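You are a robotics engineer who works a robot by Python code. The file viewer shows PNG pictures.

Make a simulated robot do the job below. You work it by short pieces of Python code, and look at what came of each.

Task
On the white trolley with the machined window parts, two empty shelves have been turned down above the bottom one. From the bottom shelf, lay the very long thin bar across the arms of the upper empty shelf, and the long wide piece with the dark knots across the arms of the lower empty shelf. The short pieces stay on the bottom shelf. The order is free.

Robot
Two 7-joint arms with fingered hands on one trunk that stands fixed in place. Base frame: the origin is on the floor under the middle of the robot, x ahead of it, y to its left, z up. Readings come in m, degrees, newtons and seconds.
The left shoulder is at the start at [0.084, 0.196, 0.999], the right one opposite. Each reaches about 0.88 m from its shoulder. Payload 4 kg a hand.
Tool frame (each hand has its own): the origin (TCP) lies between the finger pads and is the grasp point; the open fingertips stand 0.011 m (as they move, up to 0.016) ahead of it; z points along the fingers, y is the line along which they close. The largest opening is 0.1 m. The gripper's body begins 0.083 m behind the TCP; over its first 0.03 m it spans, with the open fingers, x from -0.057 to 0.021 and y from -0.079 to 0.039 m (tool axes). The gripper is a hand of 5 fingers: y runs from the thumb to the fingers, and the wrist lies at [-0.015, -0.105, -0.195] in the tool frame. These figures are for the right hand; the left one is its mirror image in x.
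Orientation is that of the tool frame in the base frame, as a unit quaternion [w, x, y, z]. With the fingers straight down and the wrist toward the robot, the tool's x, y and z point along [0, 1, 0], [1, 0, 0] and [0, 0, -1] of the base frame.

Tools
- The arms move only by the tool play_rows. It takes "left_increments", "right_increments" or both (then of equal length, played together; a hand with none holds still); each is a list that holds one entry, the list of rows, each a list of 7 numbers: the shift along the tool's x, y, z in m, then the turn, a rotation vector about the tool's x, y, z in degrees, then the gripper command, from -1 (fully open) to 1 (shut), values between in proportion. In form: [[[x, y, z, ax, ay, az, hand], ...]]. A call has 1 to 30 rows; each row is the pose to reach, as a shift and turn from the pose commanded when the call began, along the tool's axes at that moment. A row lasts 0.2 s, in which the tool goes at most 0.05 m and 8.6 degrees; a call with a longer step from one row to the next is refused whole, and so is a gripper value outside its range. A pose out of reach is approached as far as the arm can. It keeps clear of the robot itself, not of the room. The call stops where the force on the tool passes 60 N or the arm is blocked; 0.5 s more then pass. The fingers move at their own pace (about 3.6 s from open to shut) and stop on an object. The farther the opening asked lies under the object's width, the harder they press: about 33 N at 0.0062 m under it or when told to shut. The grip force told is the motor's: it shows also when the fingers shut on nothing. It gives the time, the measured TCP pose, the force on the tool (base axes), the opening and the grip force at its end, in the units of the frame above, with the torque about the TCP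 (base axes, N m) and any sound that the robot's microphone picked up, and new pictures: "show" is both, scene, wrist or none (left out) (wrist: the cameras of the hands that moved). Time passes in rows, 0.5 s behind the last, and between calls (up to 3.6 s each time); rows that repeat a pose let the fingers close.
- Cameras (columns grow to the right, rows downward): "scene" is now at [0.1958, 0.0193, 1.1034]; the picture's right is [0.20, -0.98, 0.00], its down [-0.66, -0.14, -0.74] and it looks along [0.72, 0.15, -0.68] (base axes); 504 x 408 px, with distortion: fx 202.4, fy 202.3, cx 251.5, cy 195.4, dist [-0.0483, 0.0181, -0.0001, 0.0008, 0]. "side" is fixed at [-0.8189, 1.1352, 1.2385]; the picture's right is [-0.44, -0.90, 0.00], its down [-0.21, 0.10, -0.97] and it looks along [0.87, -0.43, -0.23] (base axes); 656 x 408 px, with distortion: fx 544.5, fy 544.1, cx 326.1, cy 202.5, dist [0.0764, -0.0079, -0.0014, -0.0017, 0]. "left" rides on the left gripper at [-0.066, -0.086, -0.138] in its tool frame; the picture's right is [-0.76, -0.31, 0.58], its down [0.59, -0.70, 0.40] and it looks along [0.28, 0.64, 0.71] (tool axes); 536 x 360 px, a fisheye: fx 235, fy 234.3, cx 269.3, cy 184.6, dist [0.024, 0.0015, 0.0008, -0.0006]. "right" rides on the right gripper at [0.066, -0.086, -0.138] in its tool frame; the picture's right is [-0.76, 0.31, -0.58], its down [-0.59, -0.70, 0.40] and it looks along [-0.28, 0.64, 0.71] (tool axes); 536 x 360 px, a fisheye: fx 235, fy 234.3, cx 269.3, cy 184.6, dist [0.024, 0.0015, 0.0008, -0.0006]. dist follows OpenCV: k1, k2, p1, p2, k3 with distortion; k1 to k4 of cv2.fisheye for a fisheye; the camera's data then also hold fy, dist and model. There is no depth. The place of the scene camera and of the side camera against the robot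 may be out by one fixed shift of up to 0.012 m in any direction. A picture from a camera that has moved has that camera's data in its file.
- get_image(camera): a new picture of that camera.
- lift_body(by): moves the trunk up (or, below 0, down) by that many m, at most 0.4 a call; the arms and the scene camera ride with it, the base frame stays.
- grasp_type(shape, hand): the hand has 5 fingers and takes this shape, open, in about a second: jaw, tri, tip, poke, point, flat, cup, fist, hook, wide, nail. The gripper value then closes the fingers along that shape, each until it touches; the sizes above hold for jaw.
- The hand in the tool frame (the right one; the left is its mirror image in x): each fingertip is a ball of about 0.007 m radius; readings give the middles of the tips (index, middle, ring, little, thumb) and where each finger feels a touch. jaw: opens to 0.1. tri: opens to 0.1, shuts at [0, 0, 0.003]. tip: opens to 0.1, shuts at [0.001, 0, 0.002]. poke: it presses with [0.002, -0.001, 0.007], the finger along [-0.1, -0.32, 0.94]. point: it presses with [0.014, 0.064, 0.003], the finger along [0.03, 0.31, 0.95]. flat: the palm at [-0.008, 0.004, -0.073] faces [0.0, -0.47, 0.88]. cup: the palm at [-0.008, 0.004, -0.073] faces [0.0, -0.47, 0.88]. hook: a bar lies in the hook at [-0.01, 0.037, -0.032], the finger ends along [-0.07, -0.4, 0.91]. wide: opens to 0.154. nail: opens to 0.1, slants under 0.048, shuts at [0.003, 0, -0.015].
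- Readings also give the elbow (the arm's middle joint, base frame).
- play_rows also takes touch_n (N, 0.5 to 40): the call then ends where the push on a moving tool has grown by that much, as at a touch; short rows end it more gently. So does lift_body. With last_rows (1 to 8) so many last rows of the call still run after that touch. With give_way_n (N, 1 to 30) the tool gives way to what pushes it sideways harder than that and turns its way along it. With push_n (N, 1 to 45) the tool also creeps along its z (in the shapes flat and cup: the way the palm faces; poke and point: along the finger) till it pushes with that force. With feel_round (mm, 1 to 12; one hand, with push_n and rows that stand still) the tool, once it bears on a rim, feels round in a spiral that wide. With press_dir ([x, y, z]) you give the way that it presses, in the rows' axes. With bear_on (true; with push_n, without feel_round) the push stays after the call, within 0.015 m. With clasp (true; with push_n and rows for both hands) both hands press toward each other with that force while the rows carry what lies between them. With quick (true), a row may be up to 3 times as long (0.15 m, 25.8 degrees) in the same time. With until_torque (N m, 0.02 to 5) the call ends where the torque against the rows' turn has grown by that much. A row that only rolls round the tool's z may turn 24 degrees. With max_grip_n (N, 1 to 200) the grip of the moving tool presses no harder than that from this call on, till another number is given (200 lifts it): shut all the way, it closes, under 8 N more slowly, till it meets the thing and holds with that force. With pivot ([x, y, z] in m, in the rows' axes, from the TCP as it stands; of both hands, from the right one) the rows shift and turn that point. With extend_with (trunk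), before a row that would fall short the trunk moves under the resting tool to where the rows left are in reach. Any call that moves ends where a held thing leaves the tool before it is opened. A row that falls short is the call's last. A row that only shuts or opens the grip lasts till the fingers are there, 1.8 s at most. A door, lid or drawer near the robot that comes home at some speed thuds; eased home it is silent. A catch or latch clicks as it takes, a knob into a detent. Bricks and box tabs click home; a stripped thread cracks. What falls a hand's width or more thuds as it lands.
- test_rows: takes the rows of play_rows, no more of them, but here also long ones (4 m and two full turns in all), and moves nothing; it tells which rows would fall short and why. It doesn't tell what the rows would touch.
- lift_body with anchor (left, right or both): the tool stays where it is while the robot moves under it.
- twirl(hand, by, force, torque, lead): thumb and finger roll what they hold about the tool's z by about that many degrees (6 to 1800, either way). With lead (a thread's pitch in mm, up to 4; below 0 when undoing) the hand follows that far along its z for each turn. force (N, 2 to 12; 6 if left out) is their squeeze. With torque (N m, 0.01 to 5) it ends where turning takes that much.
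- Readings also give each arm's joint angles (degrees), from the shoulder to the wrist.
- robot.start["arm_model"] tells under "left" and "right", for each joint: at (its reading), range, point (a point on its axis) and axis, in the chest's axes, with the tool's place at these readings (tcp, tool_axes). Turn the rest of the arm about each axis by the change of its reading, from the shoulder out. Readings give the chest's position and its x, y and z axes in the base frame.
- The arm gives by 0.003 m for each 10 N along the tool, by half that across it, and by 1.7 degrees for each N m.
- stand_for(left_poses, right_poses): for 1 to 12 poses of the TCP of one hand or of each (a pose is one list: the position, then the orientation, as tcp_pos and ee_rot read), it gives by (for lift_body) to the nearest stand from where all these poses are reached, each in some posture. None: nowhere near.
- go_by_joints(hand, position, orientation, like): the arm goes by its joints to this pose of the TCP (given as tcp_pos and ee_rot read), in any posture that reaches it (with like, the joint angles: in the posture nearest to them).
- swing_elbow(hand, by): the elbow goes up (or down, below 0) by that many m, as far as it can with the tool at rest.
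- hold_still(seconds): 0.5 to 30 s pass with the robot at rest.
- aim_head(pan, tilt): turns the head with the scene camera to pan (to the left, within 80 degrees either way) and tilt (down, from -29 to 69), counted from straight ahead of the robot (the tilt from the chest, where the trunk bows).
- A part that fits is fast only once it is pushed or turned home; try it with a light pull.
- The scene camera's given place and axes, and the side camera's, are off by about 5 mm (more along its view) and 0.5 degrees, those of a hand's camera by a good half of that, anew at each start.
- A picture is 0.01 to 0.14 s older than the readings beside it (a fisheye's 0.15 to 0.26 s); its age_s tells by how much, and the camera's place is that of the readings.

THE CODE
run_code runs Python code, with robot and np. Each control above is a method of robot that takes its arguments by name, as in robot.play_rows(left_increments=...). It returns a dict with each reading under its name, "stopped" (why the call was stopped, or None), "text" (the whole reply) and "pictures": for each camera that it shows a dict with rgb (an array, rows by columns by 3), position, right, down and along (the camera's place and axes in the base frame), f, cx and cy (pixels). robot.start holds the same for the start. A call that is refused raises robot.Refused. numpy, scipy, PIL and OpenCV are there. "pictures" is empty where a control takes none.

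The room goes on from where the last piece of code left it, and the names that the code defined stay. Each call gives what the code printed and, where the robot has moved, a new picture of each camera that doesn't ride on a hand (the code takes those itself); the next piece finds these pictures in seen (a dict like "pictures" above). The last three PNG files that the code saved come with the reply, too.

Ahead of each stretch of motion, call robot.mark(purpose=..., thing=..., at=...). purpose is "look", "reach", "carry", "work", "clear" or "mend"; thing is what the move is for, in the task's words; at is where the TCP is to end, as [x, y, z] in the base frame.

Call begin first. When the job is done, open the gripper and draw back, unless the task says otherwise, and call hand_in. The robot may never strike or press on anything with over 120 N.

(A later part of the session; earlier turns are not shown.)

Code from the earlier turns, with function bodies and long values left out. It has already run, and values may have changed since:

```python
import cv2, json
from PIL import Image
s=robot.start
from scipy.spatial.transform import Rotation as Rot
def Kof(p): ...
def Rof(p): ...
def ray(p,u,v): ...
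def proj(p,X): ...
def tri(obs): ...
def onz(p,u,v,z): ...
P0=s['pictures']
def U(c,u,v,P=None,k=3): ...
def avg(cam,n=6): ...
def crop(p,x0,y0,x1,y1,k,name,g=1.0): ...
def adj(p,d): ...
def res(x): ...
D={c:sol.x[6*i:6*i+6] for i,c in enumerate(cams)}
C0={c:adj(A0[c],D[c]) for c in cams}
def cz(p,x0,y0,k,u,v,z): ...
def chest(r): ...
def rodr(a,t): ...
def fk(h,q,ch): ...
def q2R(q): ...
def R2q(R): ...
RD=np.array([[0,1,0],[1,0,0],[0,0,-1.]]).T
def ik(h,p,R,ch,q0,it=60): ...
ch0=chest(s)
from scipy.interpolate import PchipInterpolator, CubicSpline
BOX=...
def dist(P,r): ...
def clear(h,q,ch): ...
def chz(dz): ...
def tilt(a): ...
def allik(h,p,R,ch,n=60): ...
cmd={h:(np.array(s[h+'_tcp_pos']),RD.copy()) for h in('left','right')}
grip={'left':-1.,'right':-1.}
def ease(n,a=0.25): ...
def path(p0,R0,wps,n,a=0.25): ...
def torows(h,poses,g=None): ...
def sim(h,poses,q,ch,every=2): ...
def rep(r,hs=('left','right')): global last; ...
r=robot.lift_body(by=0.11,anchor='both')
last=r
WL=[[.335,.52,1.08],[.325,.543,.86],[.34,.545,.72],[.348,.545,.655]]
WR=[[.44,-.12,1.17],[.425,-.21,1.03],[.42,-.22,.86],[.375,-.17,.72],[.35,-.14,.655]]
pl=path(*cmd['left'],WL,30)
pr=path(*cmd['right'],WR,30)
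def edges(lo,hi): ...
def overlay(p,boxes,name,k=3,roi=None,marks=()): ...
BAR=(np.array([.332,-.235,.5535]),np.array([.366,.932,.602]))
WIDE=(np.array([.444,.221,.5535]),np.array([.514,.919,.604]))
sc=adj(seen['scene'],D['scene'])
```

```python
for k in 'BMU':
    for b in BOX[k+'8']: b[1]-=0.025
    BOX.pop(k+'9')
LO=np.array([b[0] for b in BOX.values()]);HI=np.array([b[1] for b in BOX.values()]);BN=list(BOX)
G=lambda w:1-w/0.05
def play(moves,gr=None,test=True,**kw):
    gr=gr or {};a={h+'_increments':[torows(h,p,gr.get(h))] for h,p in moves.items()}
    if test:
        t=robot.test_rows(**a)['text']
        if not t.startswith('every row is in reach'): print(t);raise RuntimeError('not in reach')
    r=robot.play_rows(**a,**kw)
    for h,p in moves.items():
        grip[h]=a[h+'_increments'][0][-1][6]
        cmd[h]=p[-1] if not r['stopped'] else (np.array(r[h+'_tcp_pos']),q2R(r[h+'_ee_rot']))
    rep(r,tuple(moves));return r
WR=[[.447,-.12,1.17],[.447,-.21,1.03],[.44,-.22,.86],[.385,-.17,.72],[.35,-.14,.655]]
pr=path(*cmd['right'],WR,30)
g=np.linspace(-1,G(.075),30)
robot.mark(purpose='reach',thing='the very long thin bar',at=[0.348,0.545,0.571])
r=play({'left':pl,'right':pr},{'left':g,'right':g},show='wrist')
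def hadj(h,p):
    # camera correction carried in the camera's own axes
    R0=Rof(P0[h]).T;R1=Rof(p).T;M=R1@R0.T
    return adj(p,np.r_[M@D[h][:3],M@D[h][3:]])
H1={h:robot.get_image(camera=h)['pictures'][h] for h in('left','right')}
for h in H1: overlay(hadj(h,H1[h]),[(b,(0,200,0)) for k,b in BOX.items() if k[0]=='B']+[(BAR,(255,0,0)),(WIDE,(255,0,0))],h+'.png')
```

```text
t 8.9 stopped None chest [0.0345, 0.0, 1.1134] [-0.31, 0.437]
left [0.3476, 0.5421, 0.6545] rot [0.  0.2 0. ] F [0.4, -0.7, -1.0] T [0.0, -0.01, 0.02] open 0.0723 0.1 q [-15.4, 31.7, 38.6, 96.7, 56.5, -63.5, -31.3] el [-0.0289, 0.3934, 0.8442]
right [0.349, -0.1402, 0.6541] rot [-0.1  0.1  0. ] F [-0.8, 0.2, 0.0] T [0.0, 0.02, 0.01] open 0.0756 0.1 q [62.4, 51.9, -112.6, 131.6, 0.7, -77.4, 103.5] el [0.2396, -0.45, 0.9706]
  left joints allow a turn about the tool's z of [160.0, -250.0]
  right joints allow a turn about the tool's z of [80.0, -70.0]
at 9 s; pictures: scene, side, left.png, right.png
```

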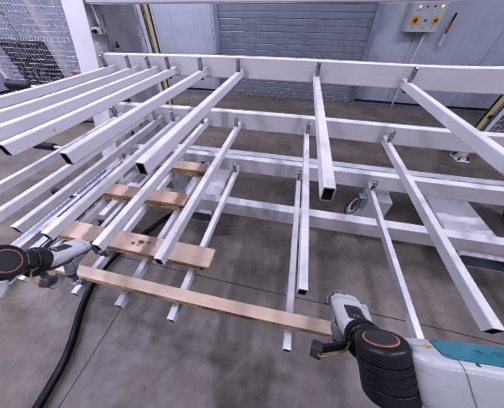

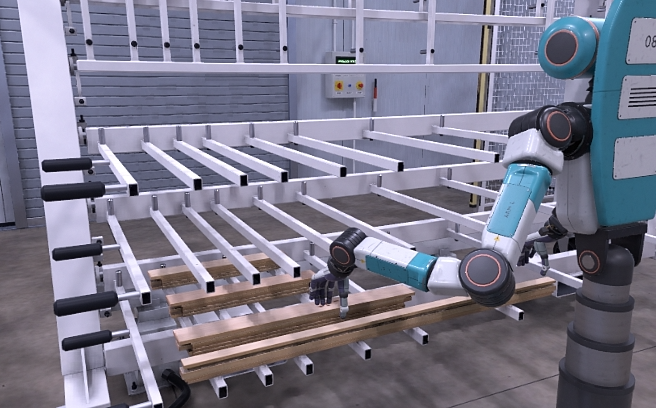

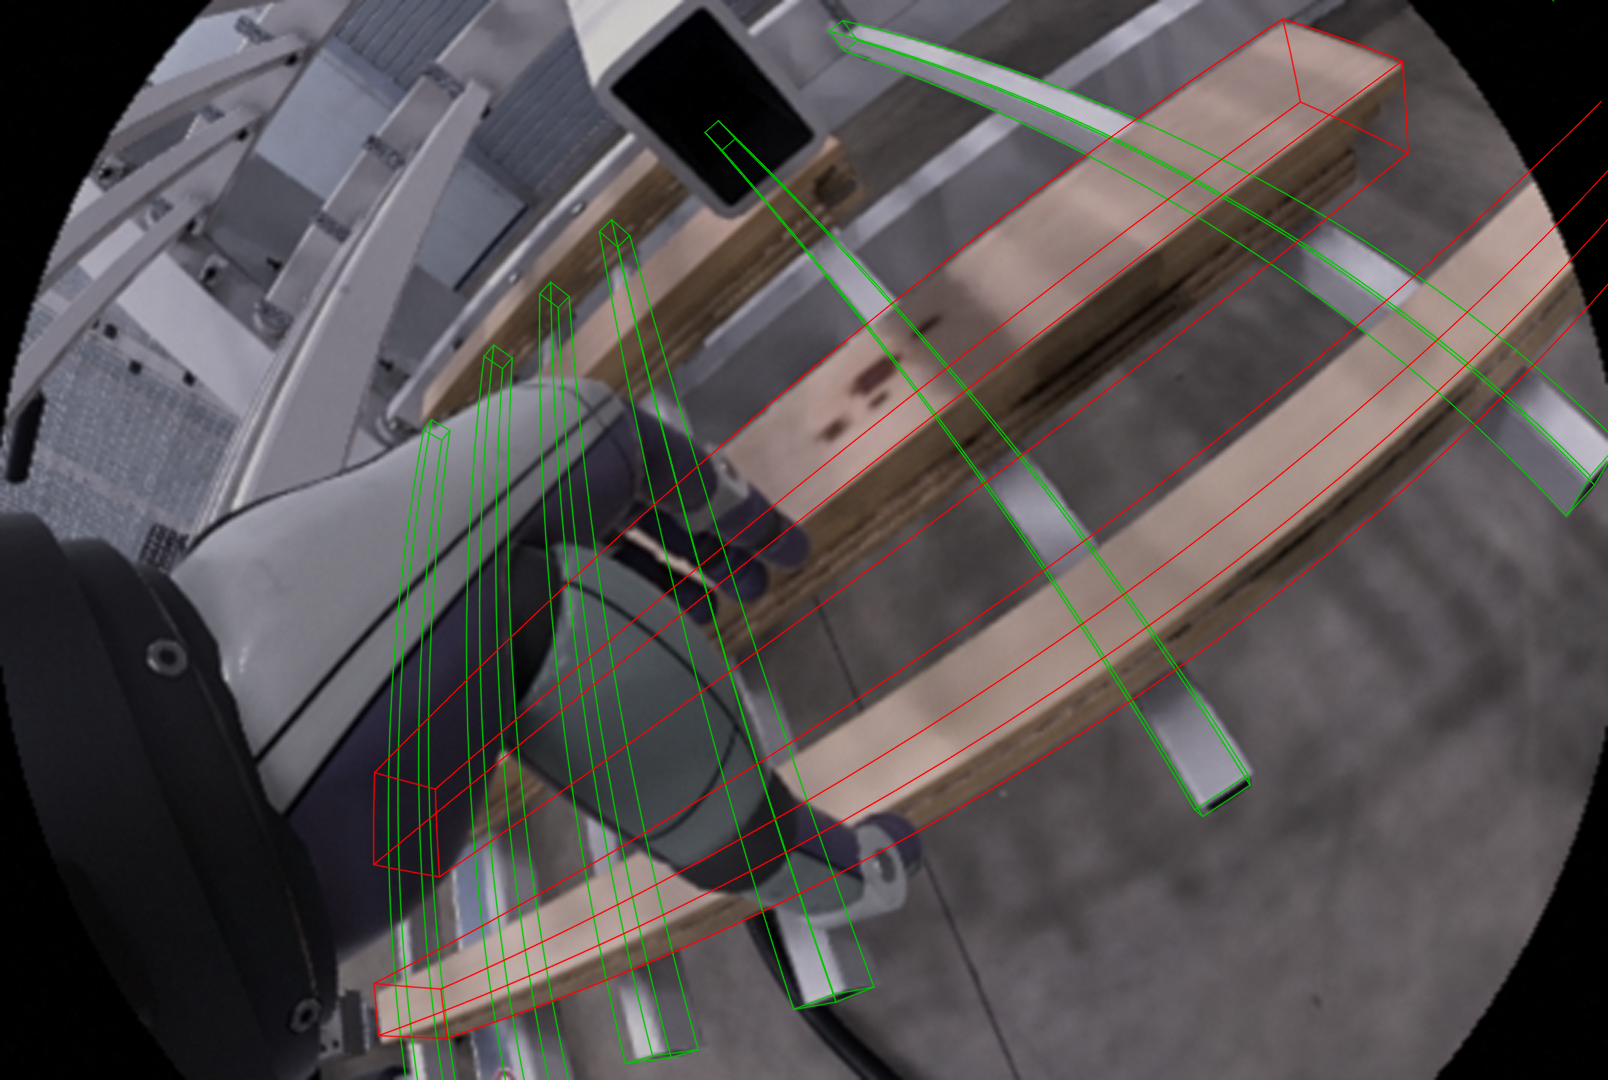

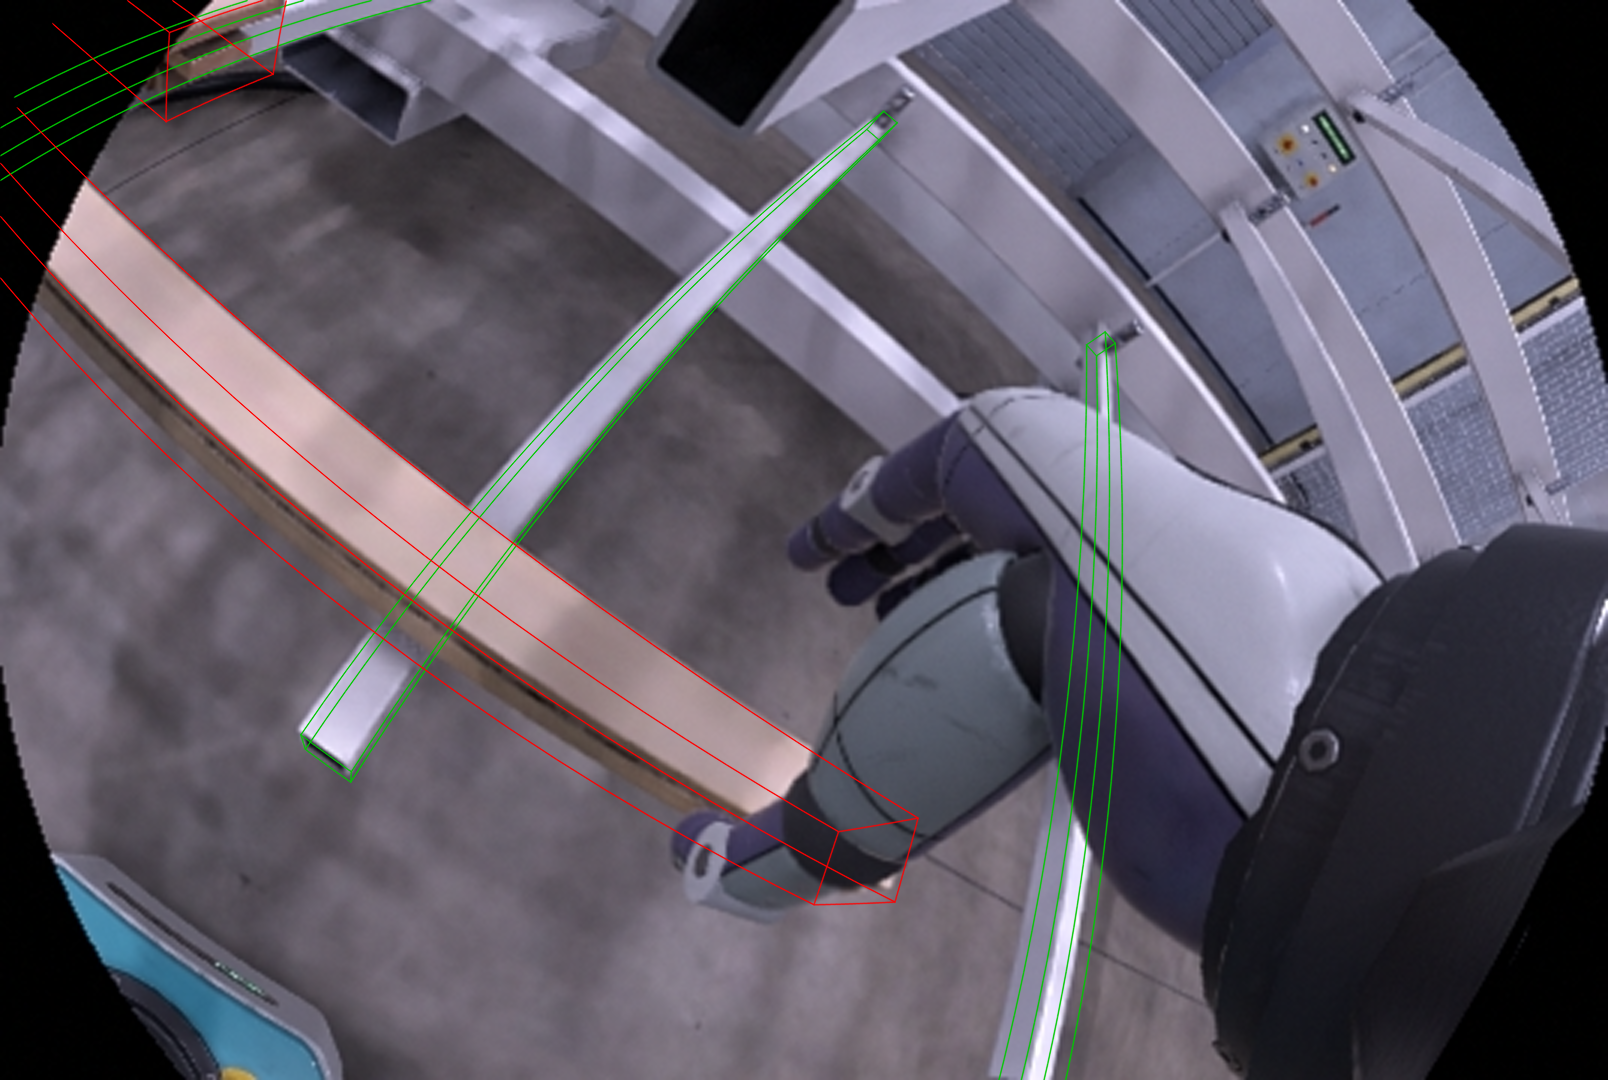

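```python
H1={h:hadj(h,avg(h)) for h in('left','right')}
crop(H1['left'],300,0,536,280,5,'a.png',0.65)
crop(H1['right'],40,110,240,290,7,'b.png',0.7)
def rect(p,x,y0,y1,z0,z1,res=0.00025):
    Y,Z=np.meshgrid(np.arange(y1,y0,-res),np.arange(z1,z0,-res));uv=proj(p,np.c_[np.full(Y.size,x),Y.ravel(),Z.ravel()]).reshape(*Y.shape,2).astype(np.float32)
    im=cv2.remap(p['rgb'],uv[...,0],uv[...,1],cv2.INTER_CUBIC);im=(255*(im/255.)**.65).astype(np.uint8)
    for z in np.arange(z0+.01,z1,.01):
        v=int((z1-z)/res);cv2.line(im,(0,v),(15,v),(255,0,0),1);cv2.putText(im,f'{z:.2f}',(17,v+4),0,.4,(255,0,0))
    return im[:360,:400]
Image.fromarray(np.vstack([np.hstack([rect(C0['side'],.331,.74,.84,.53,.62),rect(H1['left'],.332,.42,.52,.53,.62),rect(H1['right'],.333,-.1,0,.53,.62)]),np.hstack([rect(C0['side'],.444,.8,.9,.53,.62),rect(H1['left'],.444,.42,.52,.53,.62),rect(H1['left'],.444,.21,.31,.53,.62)])])).save('c.png')
```

```text
at 9 s; pictures: a.png, b.png, c.png
```

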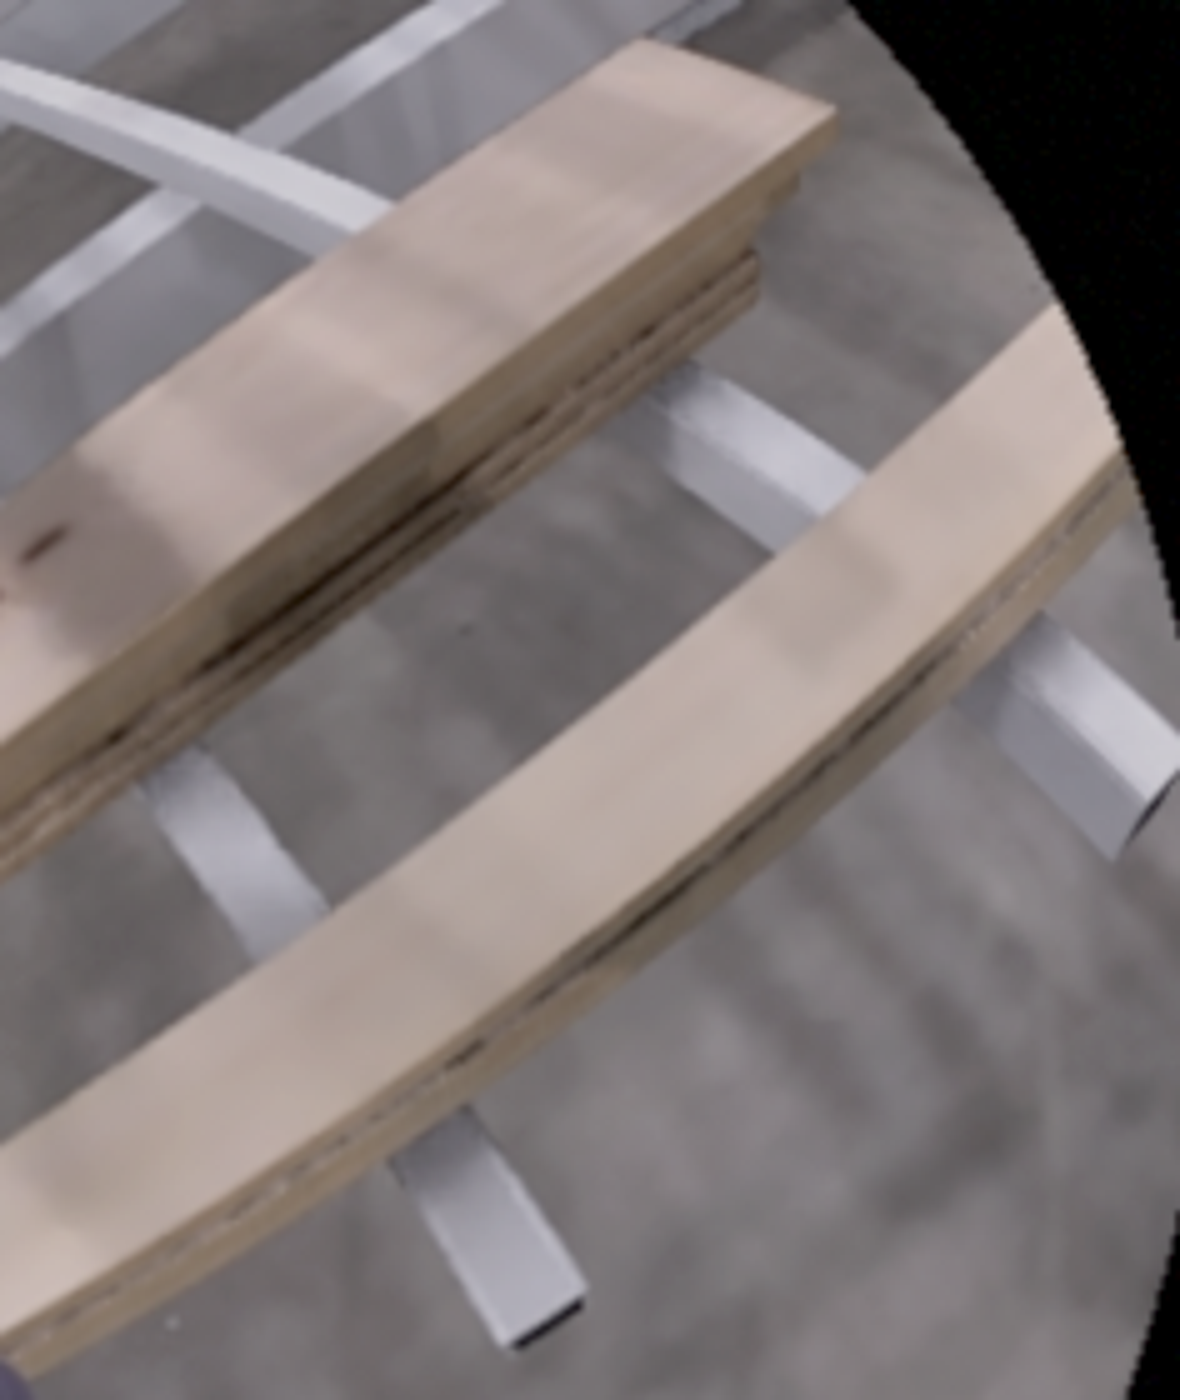

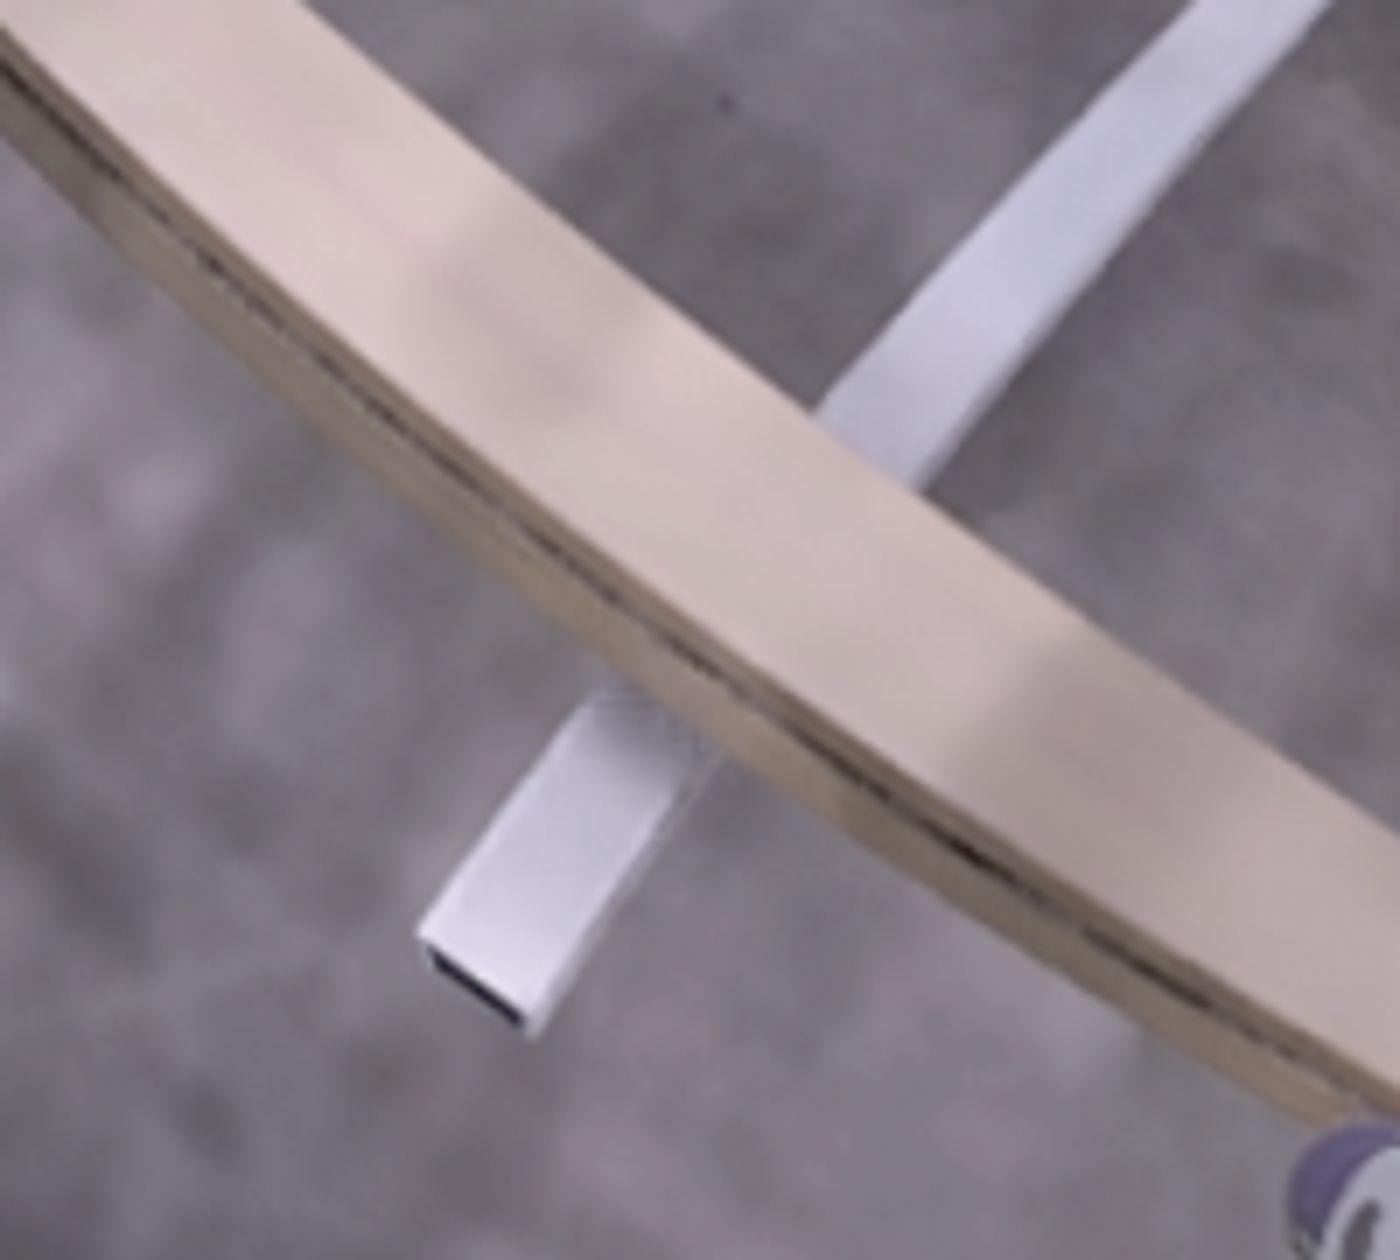

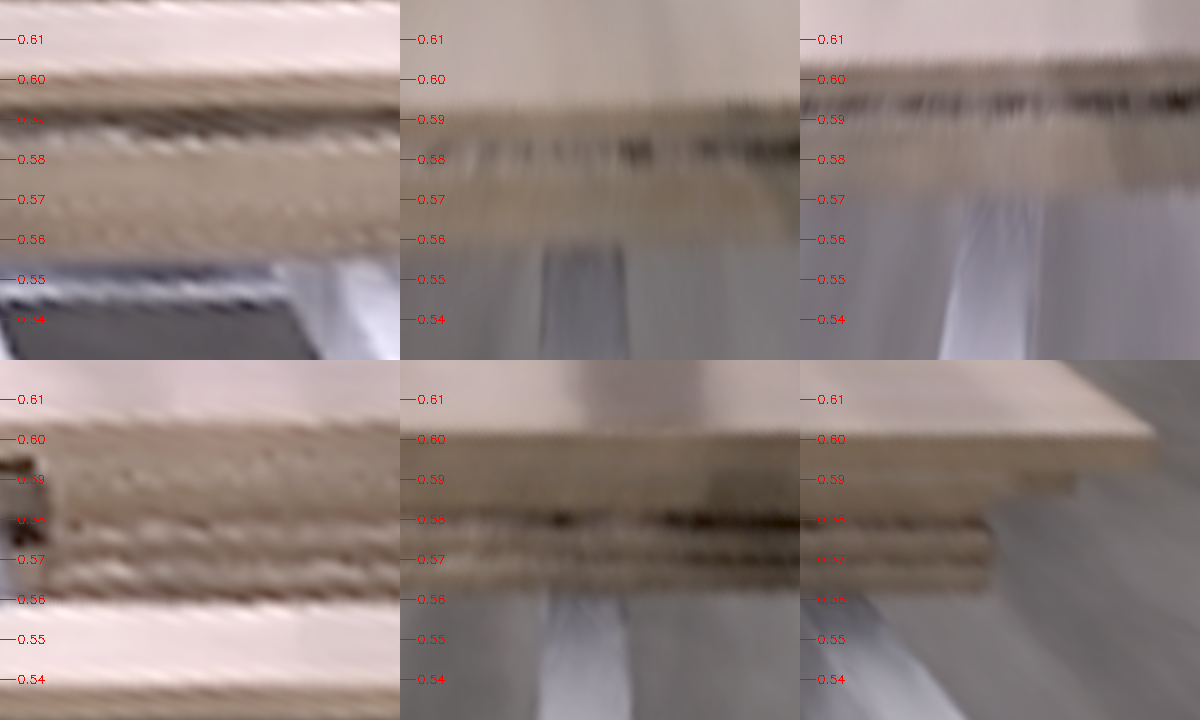

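```python
def sync(*hs):
    for h in hs: cmd[h]=(np.array(last[h+'_tcp_pos']),cmd[h][1])
sync('left','right')
pl=path(*cmd['left'],[[.3465,.543,.578]],7);pr=path(*cmd['right'],[[.350,-.14,.578]],7)
pl+=[pl[-1]]*4;pr+=[pr[-1]]*4
g=np.r_[np.linspace(G(.075),G(.06),7),G(.05),1,1,1]
robot.mark(purpose='reach',thing='the very long thin bar',at=[.3465,.543,.578])
r=play({'left':pl,'right':pr},{'left':g,'right':g},show='wrist')
print(r['left_fingertips'],r['right_fingertips'])
def hands(hs=('left','right'),k=2):
    ps={h:hadj(h,robot.get_image(camera=h)['pictures'][h]) for h in hs}
    im=np.hstack([cv2.resize(p['rgb'],None,fx=k,fy=k,interpolation=cv2.INTER_CUBIC) for p in ps.values()]);Image.fromarray(im).save('h.png');return ps
H=hands()
```

```text
t 16.2 stopped None chest [0.0346, -0.0001, 1.1129] [-0.31, 0.437]
left [0.3464, 0.542, 0.5779] rot [ 0.2  0.2 -0.5] F [-1.3, -1.9, 0.1] T [0.01, 0.0, -0.23] open 0.0258 32.7 q [-11.9, 29.1, 33.7, 84.4, 57.5, -54.9, -40.9] el [-0.0146, 0.3787, 0.8283]
right [0.3504, -0.1396, 0.5762] rot [0.1 0.2 0.2] F [1.9, -1.7, 1.0] T [0.05, 0.1, 0.22] open 0.017 32.7 q [56.5, 46.9, -114.9, 118.5, -5.7, -70.3, 108.5] el [0.2411, -0.4253, 0.9362]
  left_mean force [0.02, -1.01, -0.05]
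  left_touch [[-0.0041, 0.0168, 0.0044], [0.0113, 0.0171, 0.0031], [0.0273, 0.0171, -0.001], [0.0424, 0.0171, -0.015], [0.0004, -0.0145, 0.0016]]
  right_mean force [0.71, -0.05, 0.6]
  right_touch [[0.007, 0.012, 0.0037], [-0.0095, 0.0116, 0.0033], [-0.0266, 0.0123, 0.0003], [-0.0431, 0.0127, -0.0157], [0.0002, -0.0186, 0.0026]]
  left joints allow a turn about the tool's z of [140.0, -230.0]
  right joints allow a turn about the tool's z of [90.0, -330.0]
[[-0.0036, 0.0208, 0.0047], [0.0111, 0.0219, 0.0029], [0.0269, 0.0222, 0.0005], [0.0429, 0.0224, -0.0112], [-0.0003, -0.018, 0.0017]] [[0.0073, 0.0167, 0.0037], [-0.0096, 0.0168, 0.0033], [-0.0271, 0.0169, -0.0005], [-0.043, 0.016, -0.0113], [0.0, -0.0238, 0.0038]]
at 16 s; pictures: scene, side
```

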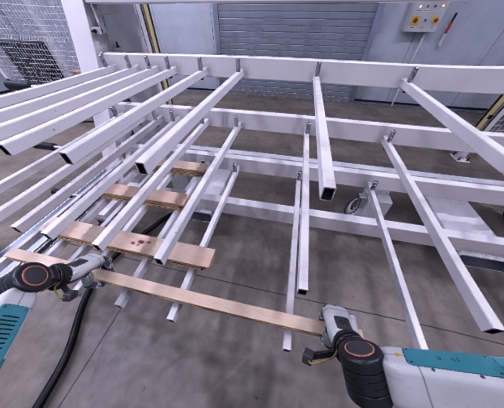

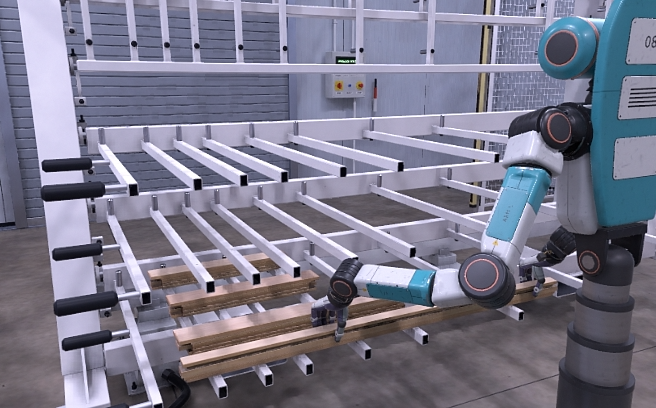

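```python
def both(offs,n,a=0.25):
    return {h:path(*cmd[h],[cmd[h][0]+np.array(o) for o in offs],n,a) for h in('left','right')}
robot.mark(purpose='carry',thing='the very long thin bar',at=[.54,.543,1.032])
r=play(both([[-.003,0,.02],[-.025,0,.042],[-.042,0,.06]],9,.35))
print(r['left_fingertips'],r['right_fingertips'])
H=hands()
```

```text
t 18.3 stopped None chest [0.0338, 0.0007, 1.1139] [-0.31, 0.437]
left [0.3052, 0.5435, 0.6384] rot [ 0.   0.  -0.5] F [0.3, 0.4, -5.2] T [0.01, -0.03, -0.25] open 0.0229 33.0 q [-21.9, 29.3, 41.8, 98.0, 60.4, -61.1, -35.9] el [-0.0647, 0.3811, 0.8446]
right [0.3098, -0.1393, 0.6374] rot [0.  0.2 0.2] F [-0.1, 0.3, -1.3] T [0.04, 0.02, 0.12] open 0.016 32.7 q [57.4, 51.9, -115.3, 133.3, -6.4, -80.4, 106.3] el [0.2281, -0.4495, 0.9555]
  left_touch [[-0.0037, 0.0169, 0.0051], [0.0111, 0.0176, 0.0028], [0.0272, 0.0163, -0.0001], [0.0448, 0.0168, -0.0138], [0.0001, -0.0147, 0.0015]]
  right_touch [[0.0071, 0.0127, 0.0045], [-0.01, 0.0121, 0.003], [-0.0266, 0.0118, -0.0002], [-0.0421, 0.0124, -0.0156], [0.0018, -0.0189, 0.0036]]
  left joints allow a turn about the tool's z of [160.0, -260.0]
  right joints allow a turn about the tool's z of [50.0, -80.0]
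[[-0.0036, 0.0208, 0.0047], [0.0111, 0.0219, 0.0029], [0.0269, 0.0222, 0.0005], [0.0428, 0.0208, -0.0106], [-0.0003, -0.0184, 0.0031]] [[0.0073, 0.0167, 0.0037], [-0.0096, 0.0168, 0.0033], [-0.0271, 0.0169, -0.0005], [-0.0425, 0.0168, -0.0114], [0.0012, -0.0221, 0.0021]]
at 18 s; pictures: scene, side
```

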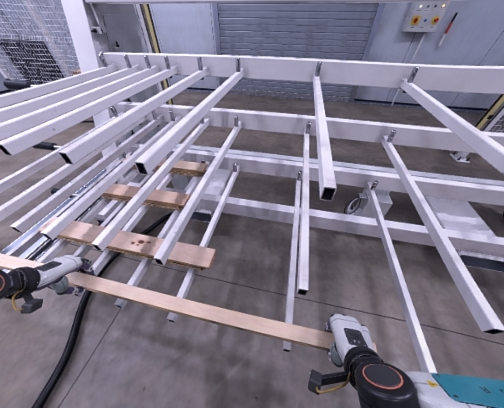

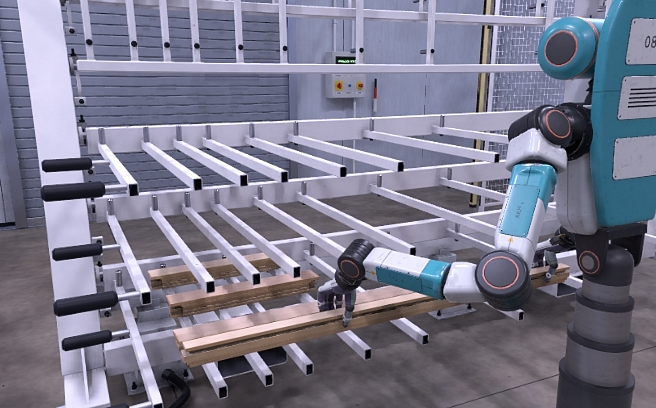

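```python
robot.mark(purpose='carry',thing='the very long thin bar',at=[.54,.543,1.032])
r=robot.lift_body(by=0.32);rep(r)
print(r['chest axes'])
off=np.array(r['left_tcp_pos'])-[.3464,.542,.5779]
overlay(adj(robot.get_image(camera='side')['pictures']['side'],D['side']),[((BAR[0]+off,BAR[1]+off),(255,0,0))],'a.png',2)
```

```text
t 22.7 stopped None chest [0.0019, 0.0005, 1.4324] [-0.63, 0.117]
left [0.3059, 0.5436, 0.9589] rot [0.  0.  0.1] F [0.3, -0.2, -5.2] T [0.07, -0.04, -0.31] open 0.0227 32.6 q [-28.3, 37.0, 33.8, 95.1, 61.6, -54.1, -28.5] el [-0.0814, 0.4139, 1.1885]
right [0.3091, -0.1392, 0.9567] rot [0. 0. 0.] F [0.8, -0.7, -1.7] T [-0.04, 0.06, 0.22] open 0.016 33.0 q [11.2, 50.6, -64.8, 129.7, -6.0, -74.8, 75.8] el [0.0762, -0.4433, 1.2044]
  left_touch [[-0.0038, 0.0176, 0.0039], [0.0111, 0.0178, 0.0031], [0.0299, 0.0169, 0.0011], [0.0448, 0.0173, -0.0139], [0.0005, -0.0146, 0.0028]]
  right_touch [[0.0069, 0.0114, 0.0044], [-0.0104, 0.0122, 0.0031], [-0.0264, 0.0121, 0.0003], [-0.0426, 0.0128, -0.0249], [0.0015, -0.0186, 0.0028]]
[[1.0, 0.0001, -0.0035], [-0.0001, 1.0, -0.0004], [0.0035, 0.0004, 1.0]]
at 23 s; pictures: scene, side, a.png
```

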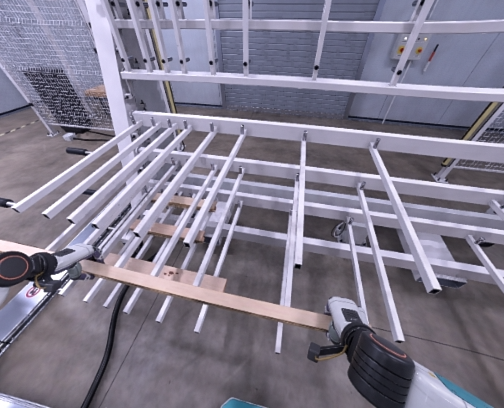

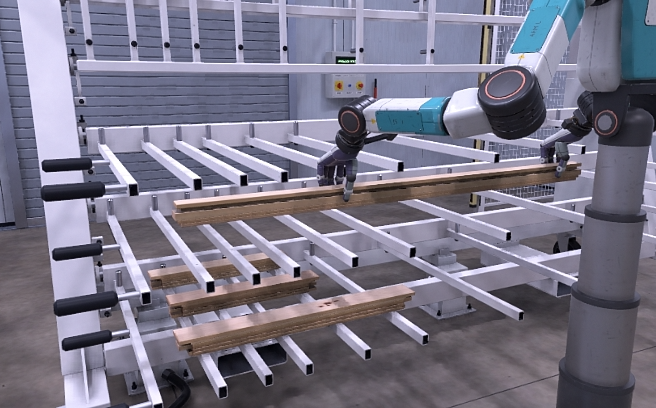

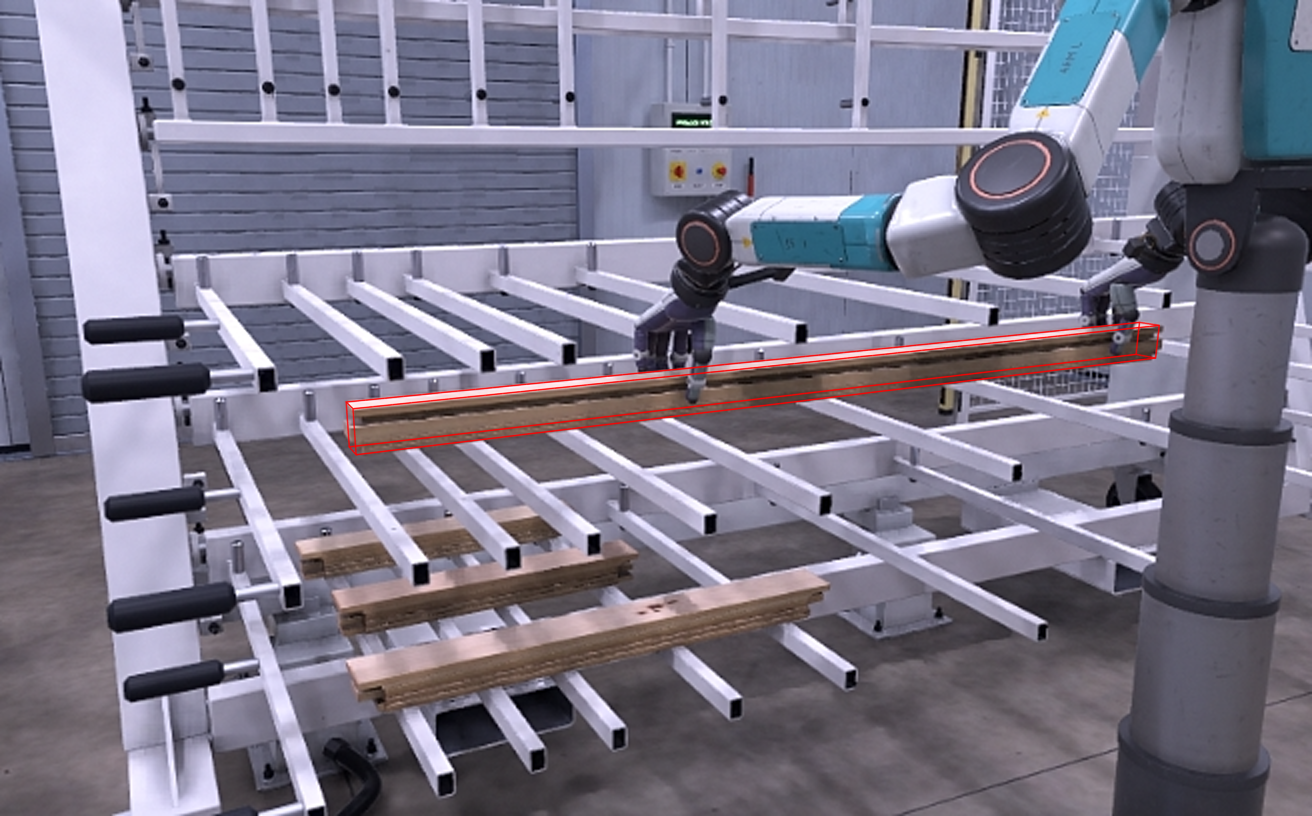

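```python
sync('left','right')
z0=cmd['left'][0][2];x0=cmd['left'][0][0]
robot.mark(purpose='carry',thing='the very long thin bar',at=[.55,.543,1.032])
r=play(both([[.335-x0,0,1.025-z0],[.39-x0,0,1.062-z0],[.50-x0,0,1.06-z0],[.55-x0,0,1.042-z0]],16,.3))
if not r['stopped']:
    r=play(both([[0,0,-.013]],5,.2),touch_n=5)
    print(r['text'])
H=hands()
```

```text
t 26.4 stopped None chest [0.0027, -0.0, 1.4321] [-0.63, 0.117]
left [0.5514, 0.5441, 1.0398] rot [0.  0.  0.3] F [0.2, 2.0, -5.9] T [0.03, -0.09, -0.14] open 0.0206 32.9 q [24.7, 46.0, -0.7, 64.5, 53.4, -60.3, -19.9] el [0.1473, 0.4436, 1.2297]
right [0.5535, -0.1404, 1.0408] rot [0. 0. 0.] F [0.0, -1.2, -2.0] T [-0.01, 0.08, 0.23] open 0.0156 33.3 q [39.7, 36.0, -54.3, 99.9, 23.4, -72.3, 51.8] el [0.2229, -0.3778, 1.2208]
  left_touch [[-0.0081, 0.0164, 0.0044], [0.0119, 0.0159, 0.0032], [0.0288, 0.0163, 0.001], [0.0422, 0.0169, -0.0156], [0.0002, -0.014, 0.0019]]
  right_touch [[0.0075, 0.0114, 0.004], [-0.012, 0.0118, 0.0029], [-0.0272, 0.0118, -0.0003], [-0.0438, 0.0116, -0.0254], [0.0, -0.0195, 0.0024]]
  left joints allow a turn about the tool's z of [40.0, -120.0]
  right joints allow a turn about the tool's z of [70.0, -150.0]
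t 28.1 stopped stopped in row 5 (left hand): the force on the tool changed by as much as was asked; the commanded pose now lies on the row's line, as far along as the tool got chest [0.0023, -0.0002, 1.4321] [-0.631, 0.116]
left [0.5493, 0.545, 1.0344] rot [-0.2 -0.2  0.6] F [1.0, 1.2, -2.9] T [-0.01, -0.02, -0.1] open 0.0206 33.1 q [24.3, 45.6, -0.6, 63.7, 53.5, -59.2, -20.5] el [0.1471, 0.4402, 1.2281]
right [0.5529, -0.14, 1.0304] rot [0. 0. 0.] F [-0.4, -2.2, 0.0] T [0.0, 0.12, 0.18] open 0.0159 32.5 q [39.1, 35.5, -54.5, 98.8, 22.6, -71.2, 51.8] el [0.2173, -0.3759, 1.2158]
  left_touch [[-0.0092, 0.018, 0.0043], [0.0121, 0.0164, 0.0031], [0.0283, 0.0161, -0.0001], [0.0444, 0.0184, -0.0231], [0.0, -0.0145, 0.0018]]
  right_touch [[0.007, 0.0118, 0.0037], [-0.0118, 0.0117, 0.0032], [-0.0268, 0.0122, -0.0003], [-0.0438, 0.0122, -0.0251], [0.0004, -0.0188, 0.0028]]
  left joints allow a turn about the tool's z of [40.0, -120.0]
  right joints allow a turn about the tool's z of [150.0, -150.0]
  stopped in row 5 (left hand) the force on the tool changed by as much as was asked; the commanded pose now lies on the row's line, as far along as the tool got
t: 28.1
left_tcp_pos: [0.5493, 0.545, 1.0344]
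left_ee_rot: [0.002, 0.703, 0.711, 0.0]
left_force: [1.0, 1.2, -2.9]
left_torque: [-0.01, -0.02, -0.1]
left_opening: 0.0206
left_grip_force: 33.1
left_shape: jaw
left_fingertips: [[-0.0092, 0.0212, 0.0036], [0.0119, 0.023, 0.0032], [0.0279, 0.0223, 0.0], [0.043, 0.023, -0.0105], [-0.0001, -0.0192, 0.0019]]
left_touch: [[-0.0092, 0.018, 0.0043], [0.0121, 0.0164, 0.0031], [0.0283, 0.0161, -0.0001], [0.0444, 0.0184, -0.0231], [0.0, -0.0145, 0.0018]]
left_joint angles: [24.3, 45.6, -0.6, 63.7, 53.5, -59.2, -20.5]
left_elbow: [0.1471, 0.4402, 1.2281]
right_tcp_pos: [0.5529, -0.14, 1.0304]
right_ee_rot: [0.0, 0.707, 0.707, 0.0]
right_force: [-0.4, -2.2, 0.0]
right_torque: [0.0, 0.12, 0.18]
right_opening: 0.0159
right_grip_force: 32.5
right_shape: jaw
right_fingertips: [[0.0073, 0.0167, 0.0037], [-0.0116, 0.0163, 0.0031], [-0.0271, 0.0169, -0.0005], [-0.0425, 0.0168, -0.0114], [-0.0003, -0.0235, 0.0029]]
right_touch: [[0.007, 0.0118, 0.0037], [-0.0118, 0.0117, 0.0032], [-0.0268, 0.0122, -0.0003], [-0.0438, 0.0122, -0.0251], [0.0004, -0.0188, 0.0028]]
right_joint angles: [39.1, 35.5, -54.5, 98.8, 22.6, -71.2, 51.8]
right_elbow: [0.2173, -0.3759, 1.2158]
left joints allow a turn about the tool's z of: [40.0, -120.0]
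right joints allow a turn about the tool's z of: [150.0, -150.0]
trunk travel left (down, up): [-0.631, 0.116]
chest position: [0.0023, -0.0002, 1.4321]
chest axes: [[1.0, 0.0001, -0.0035], [-0.0001, 1.0, -0.0003], [0.0035, 0.0003, 1.0]]
head pan, tilt: [11.6, 42.7]
stopped in row 5 (left hand): the force on the tool changed by as much as was asked; the commanded pose now lies on the row's line, as far along as the tool got
at 28 s; pictures: scene, side
```

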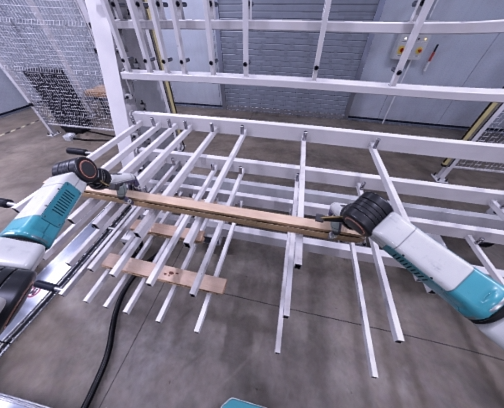

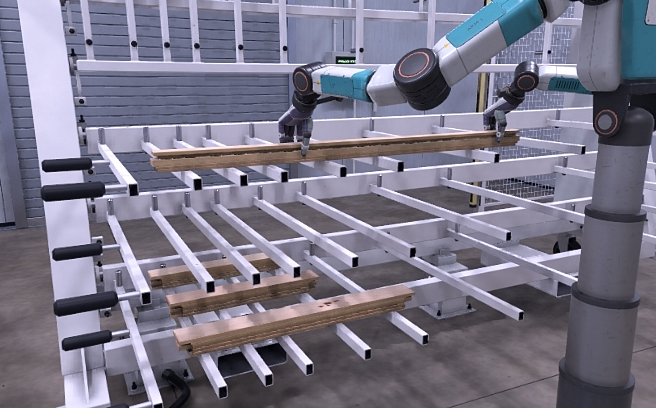

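```python
cmd['left']=(cmd['left'][0],RD.copy());cmd['right']=(cmd['right'][0],RD.copy())
pl=path(*cmd['left'],[cmd['left'][0]+[0,0,-.0025]],2);pl+=[pl[-1]]*2
pr=[cmd['right']]*4
g=np.array([1,1,G(.045),G(.075)])
robot.mark(purpose='clear',thing='the very long thin bar',at=[.55,.545,1.032])
r=play({'left':pl,'right':pr},{'left':g,'right':g})
print(r['left_fingertips'],r['right_fingertips'])
H=hands()
sd=adj(avg('side',3),D['side'])
off=np.array([.203,.002,.454])
overlay(sd,[((BAR[0]+off,BAR[1]+off),(255,0,0))],'a.png',4,(130,40,560,210),[H['left']['position'],H['right']['position']])
sc=adj(avg('scene',3),D['scene'])
overlay(sc,[],'b.png',8,(40,130,180,240),[H['left']['position']])
```

```text
t 31.2 stopped None chest [0.0001, -0.0009, 1.4327] [-0.631, 0.116]
left [0.5495, 0.5446, 1.0298] rot [-0.1  0.1 -0.1] F [-0.6, -0.3, -0.8] T [0.0, -0.04, -0.02] open 0.0723 0.0 q [24.7, 45.4, -0.9, 62.9, 53.8, -59.2, -21.4] el [0.1476, 0.4413, 1.2288]
right [0.5536, -0.1401, 1.0311] rot [0. 0. 0.] F [-0.7, 0.5, 0.0] T [0.04, 0.0, -0.02] open 0.0743 0.0 q [39.0, 35.6, -54.4, 98.8, 22.6, -71.1, 51.8] el [0.2181, -0.3752, 1.2174]
  left_mean force [-0.07, -0.28, -0.09]
  right_mean force [-0.09, -0.01, 0.02]
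  left joints allow a turn about the tool's z of [40.0, -120.0]
  right joints allow a turn about the tool's z of [150.0, -150.0]
[[-0.0056, 0.0443, 0.0028], [0.0107, 0.0452, 0.0028], [0.0279, 0.0454, -0.0005], [0.0436, 0.0454, -0.0161], [0.0008, -0.0454, 0.0018]] [[0.007, 0.0438, 0.0026], [-0.0107, 0.0445, 0.0037], [-0.0266, 0.0453, 0.0001], [-0.0429, 0.0449, -0.0162], [-0.0003, -0.0459, 0.0027]]
at 31 s; pictures: scene, side, a.png, b.png
```

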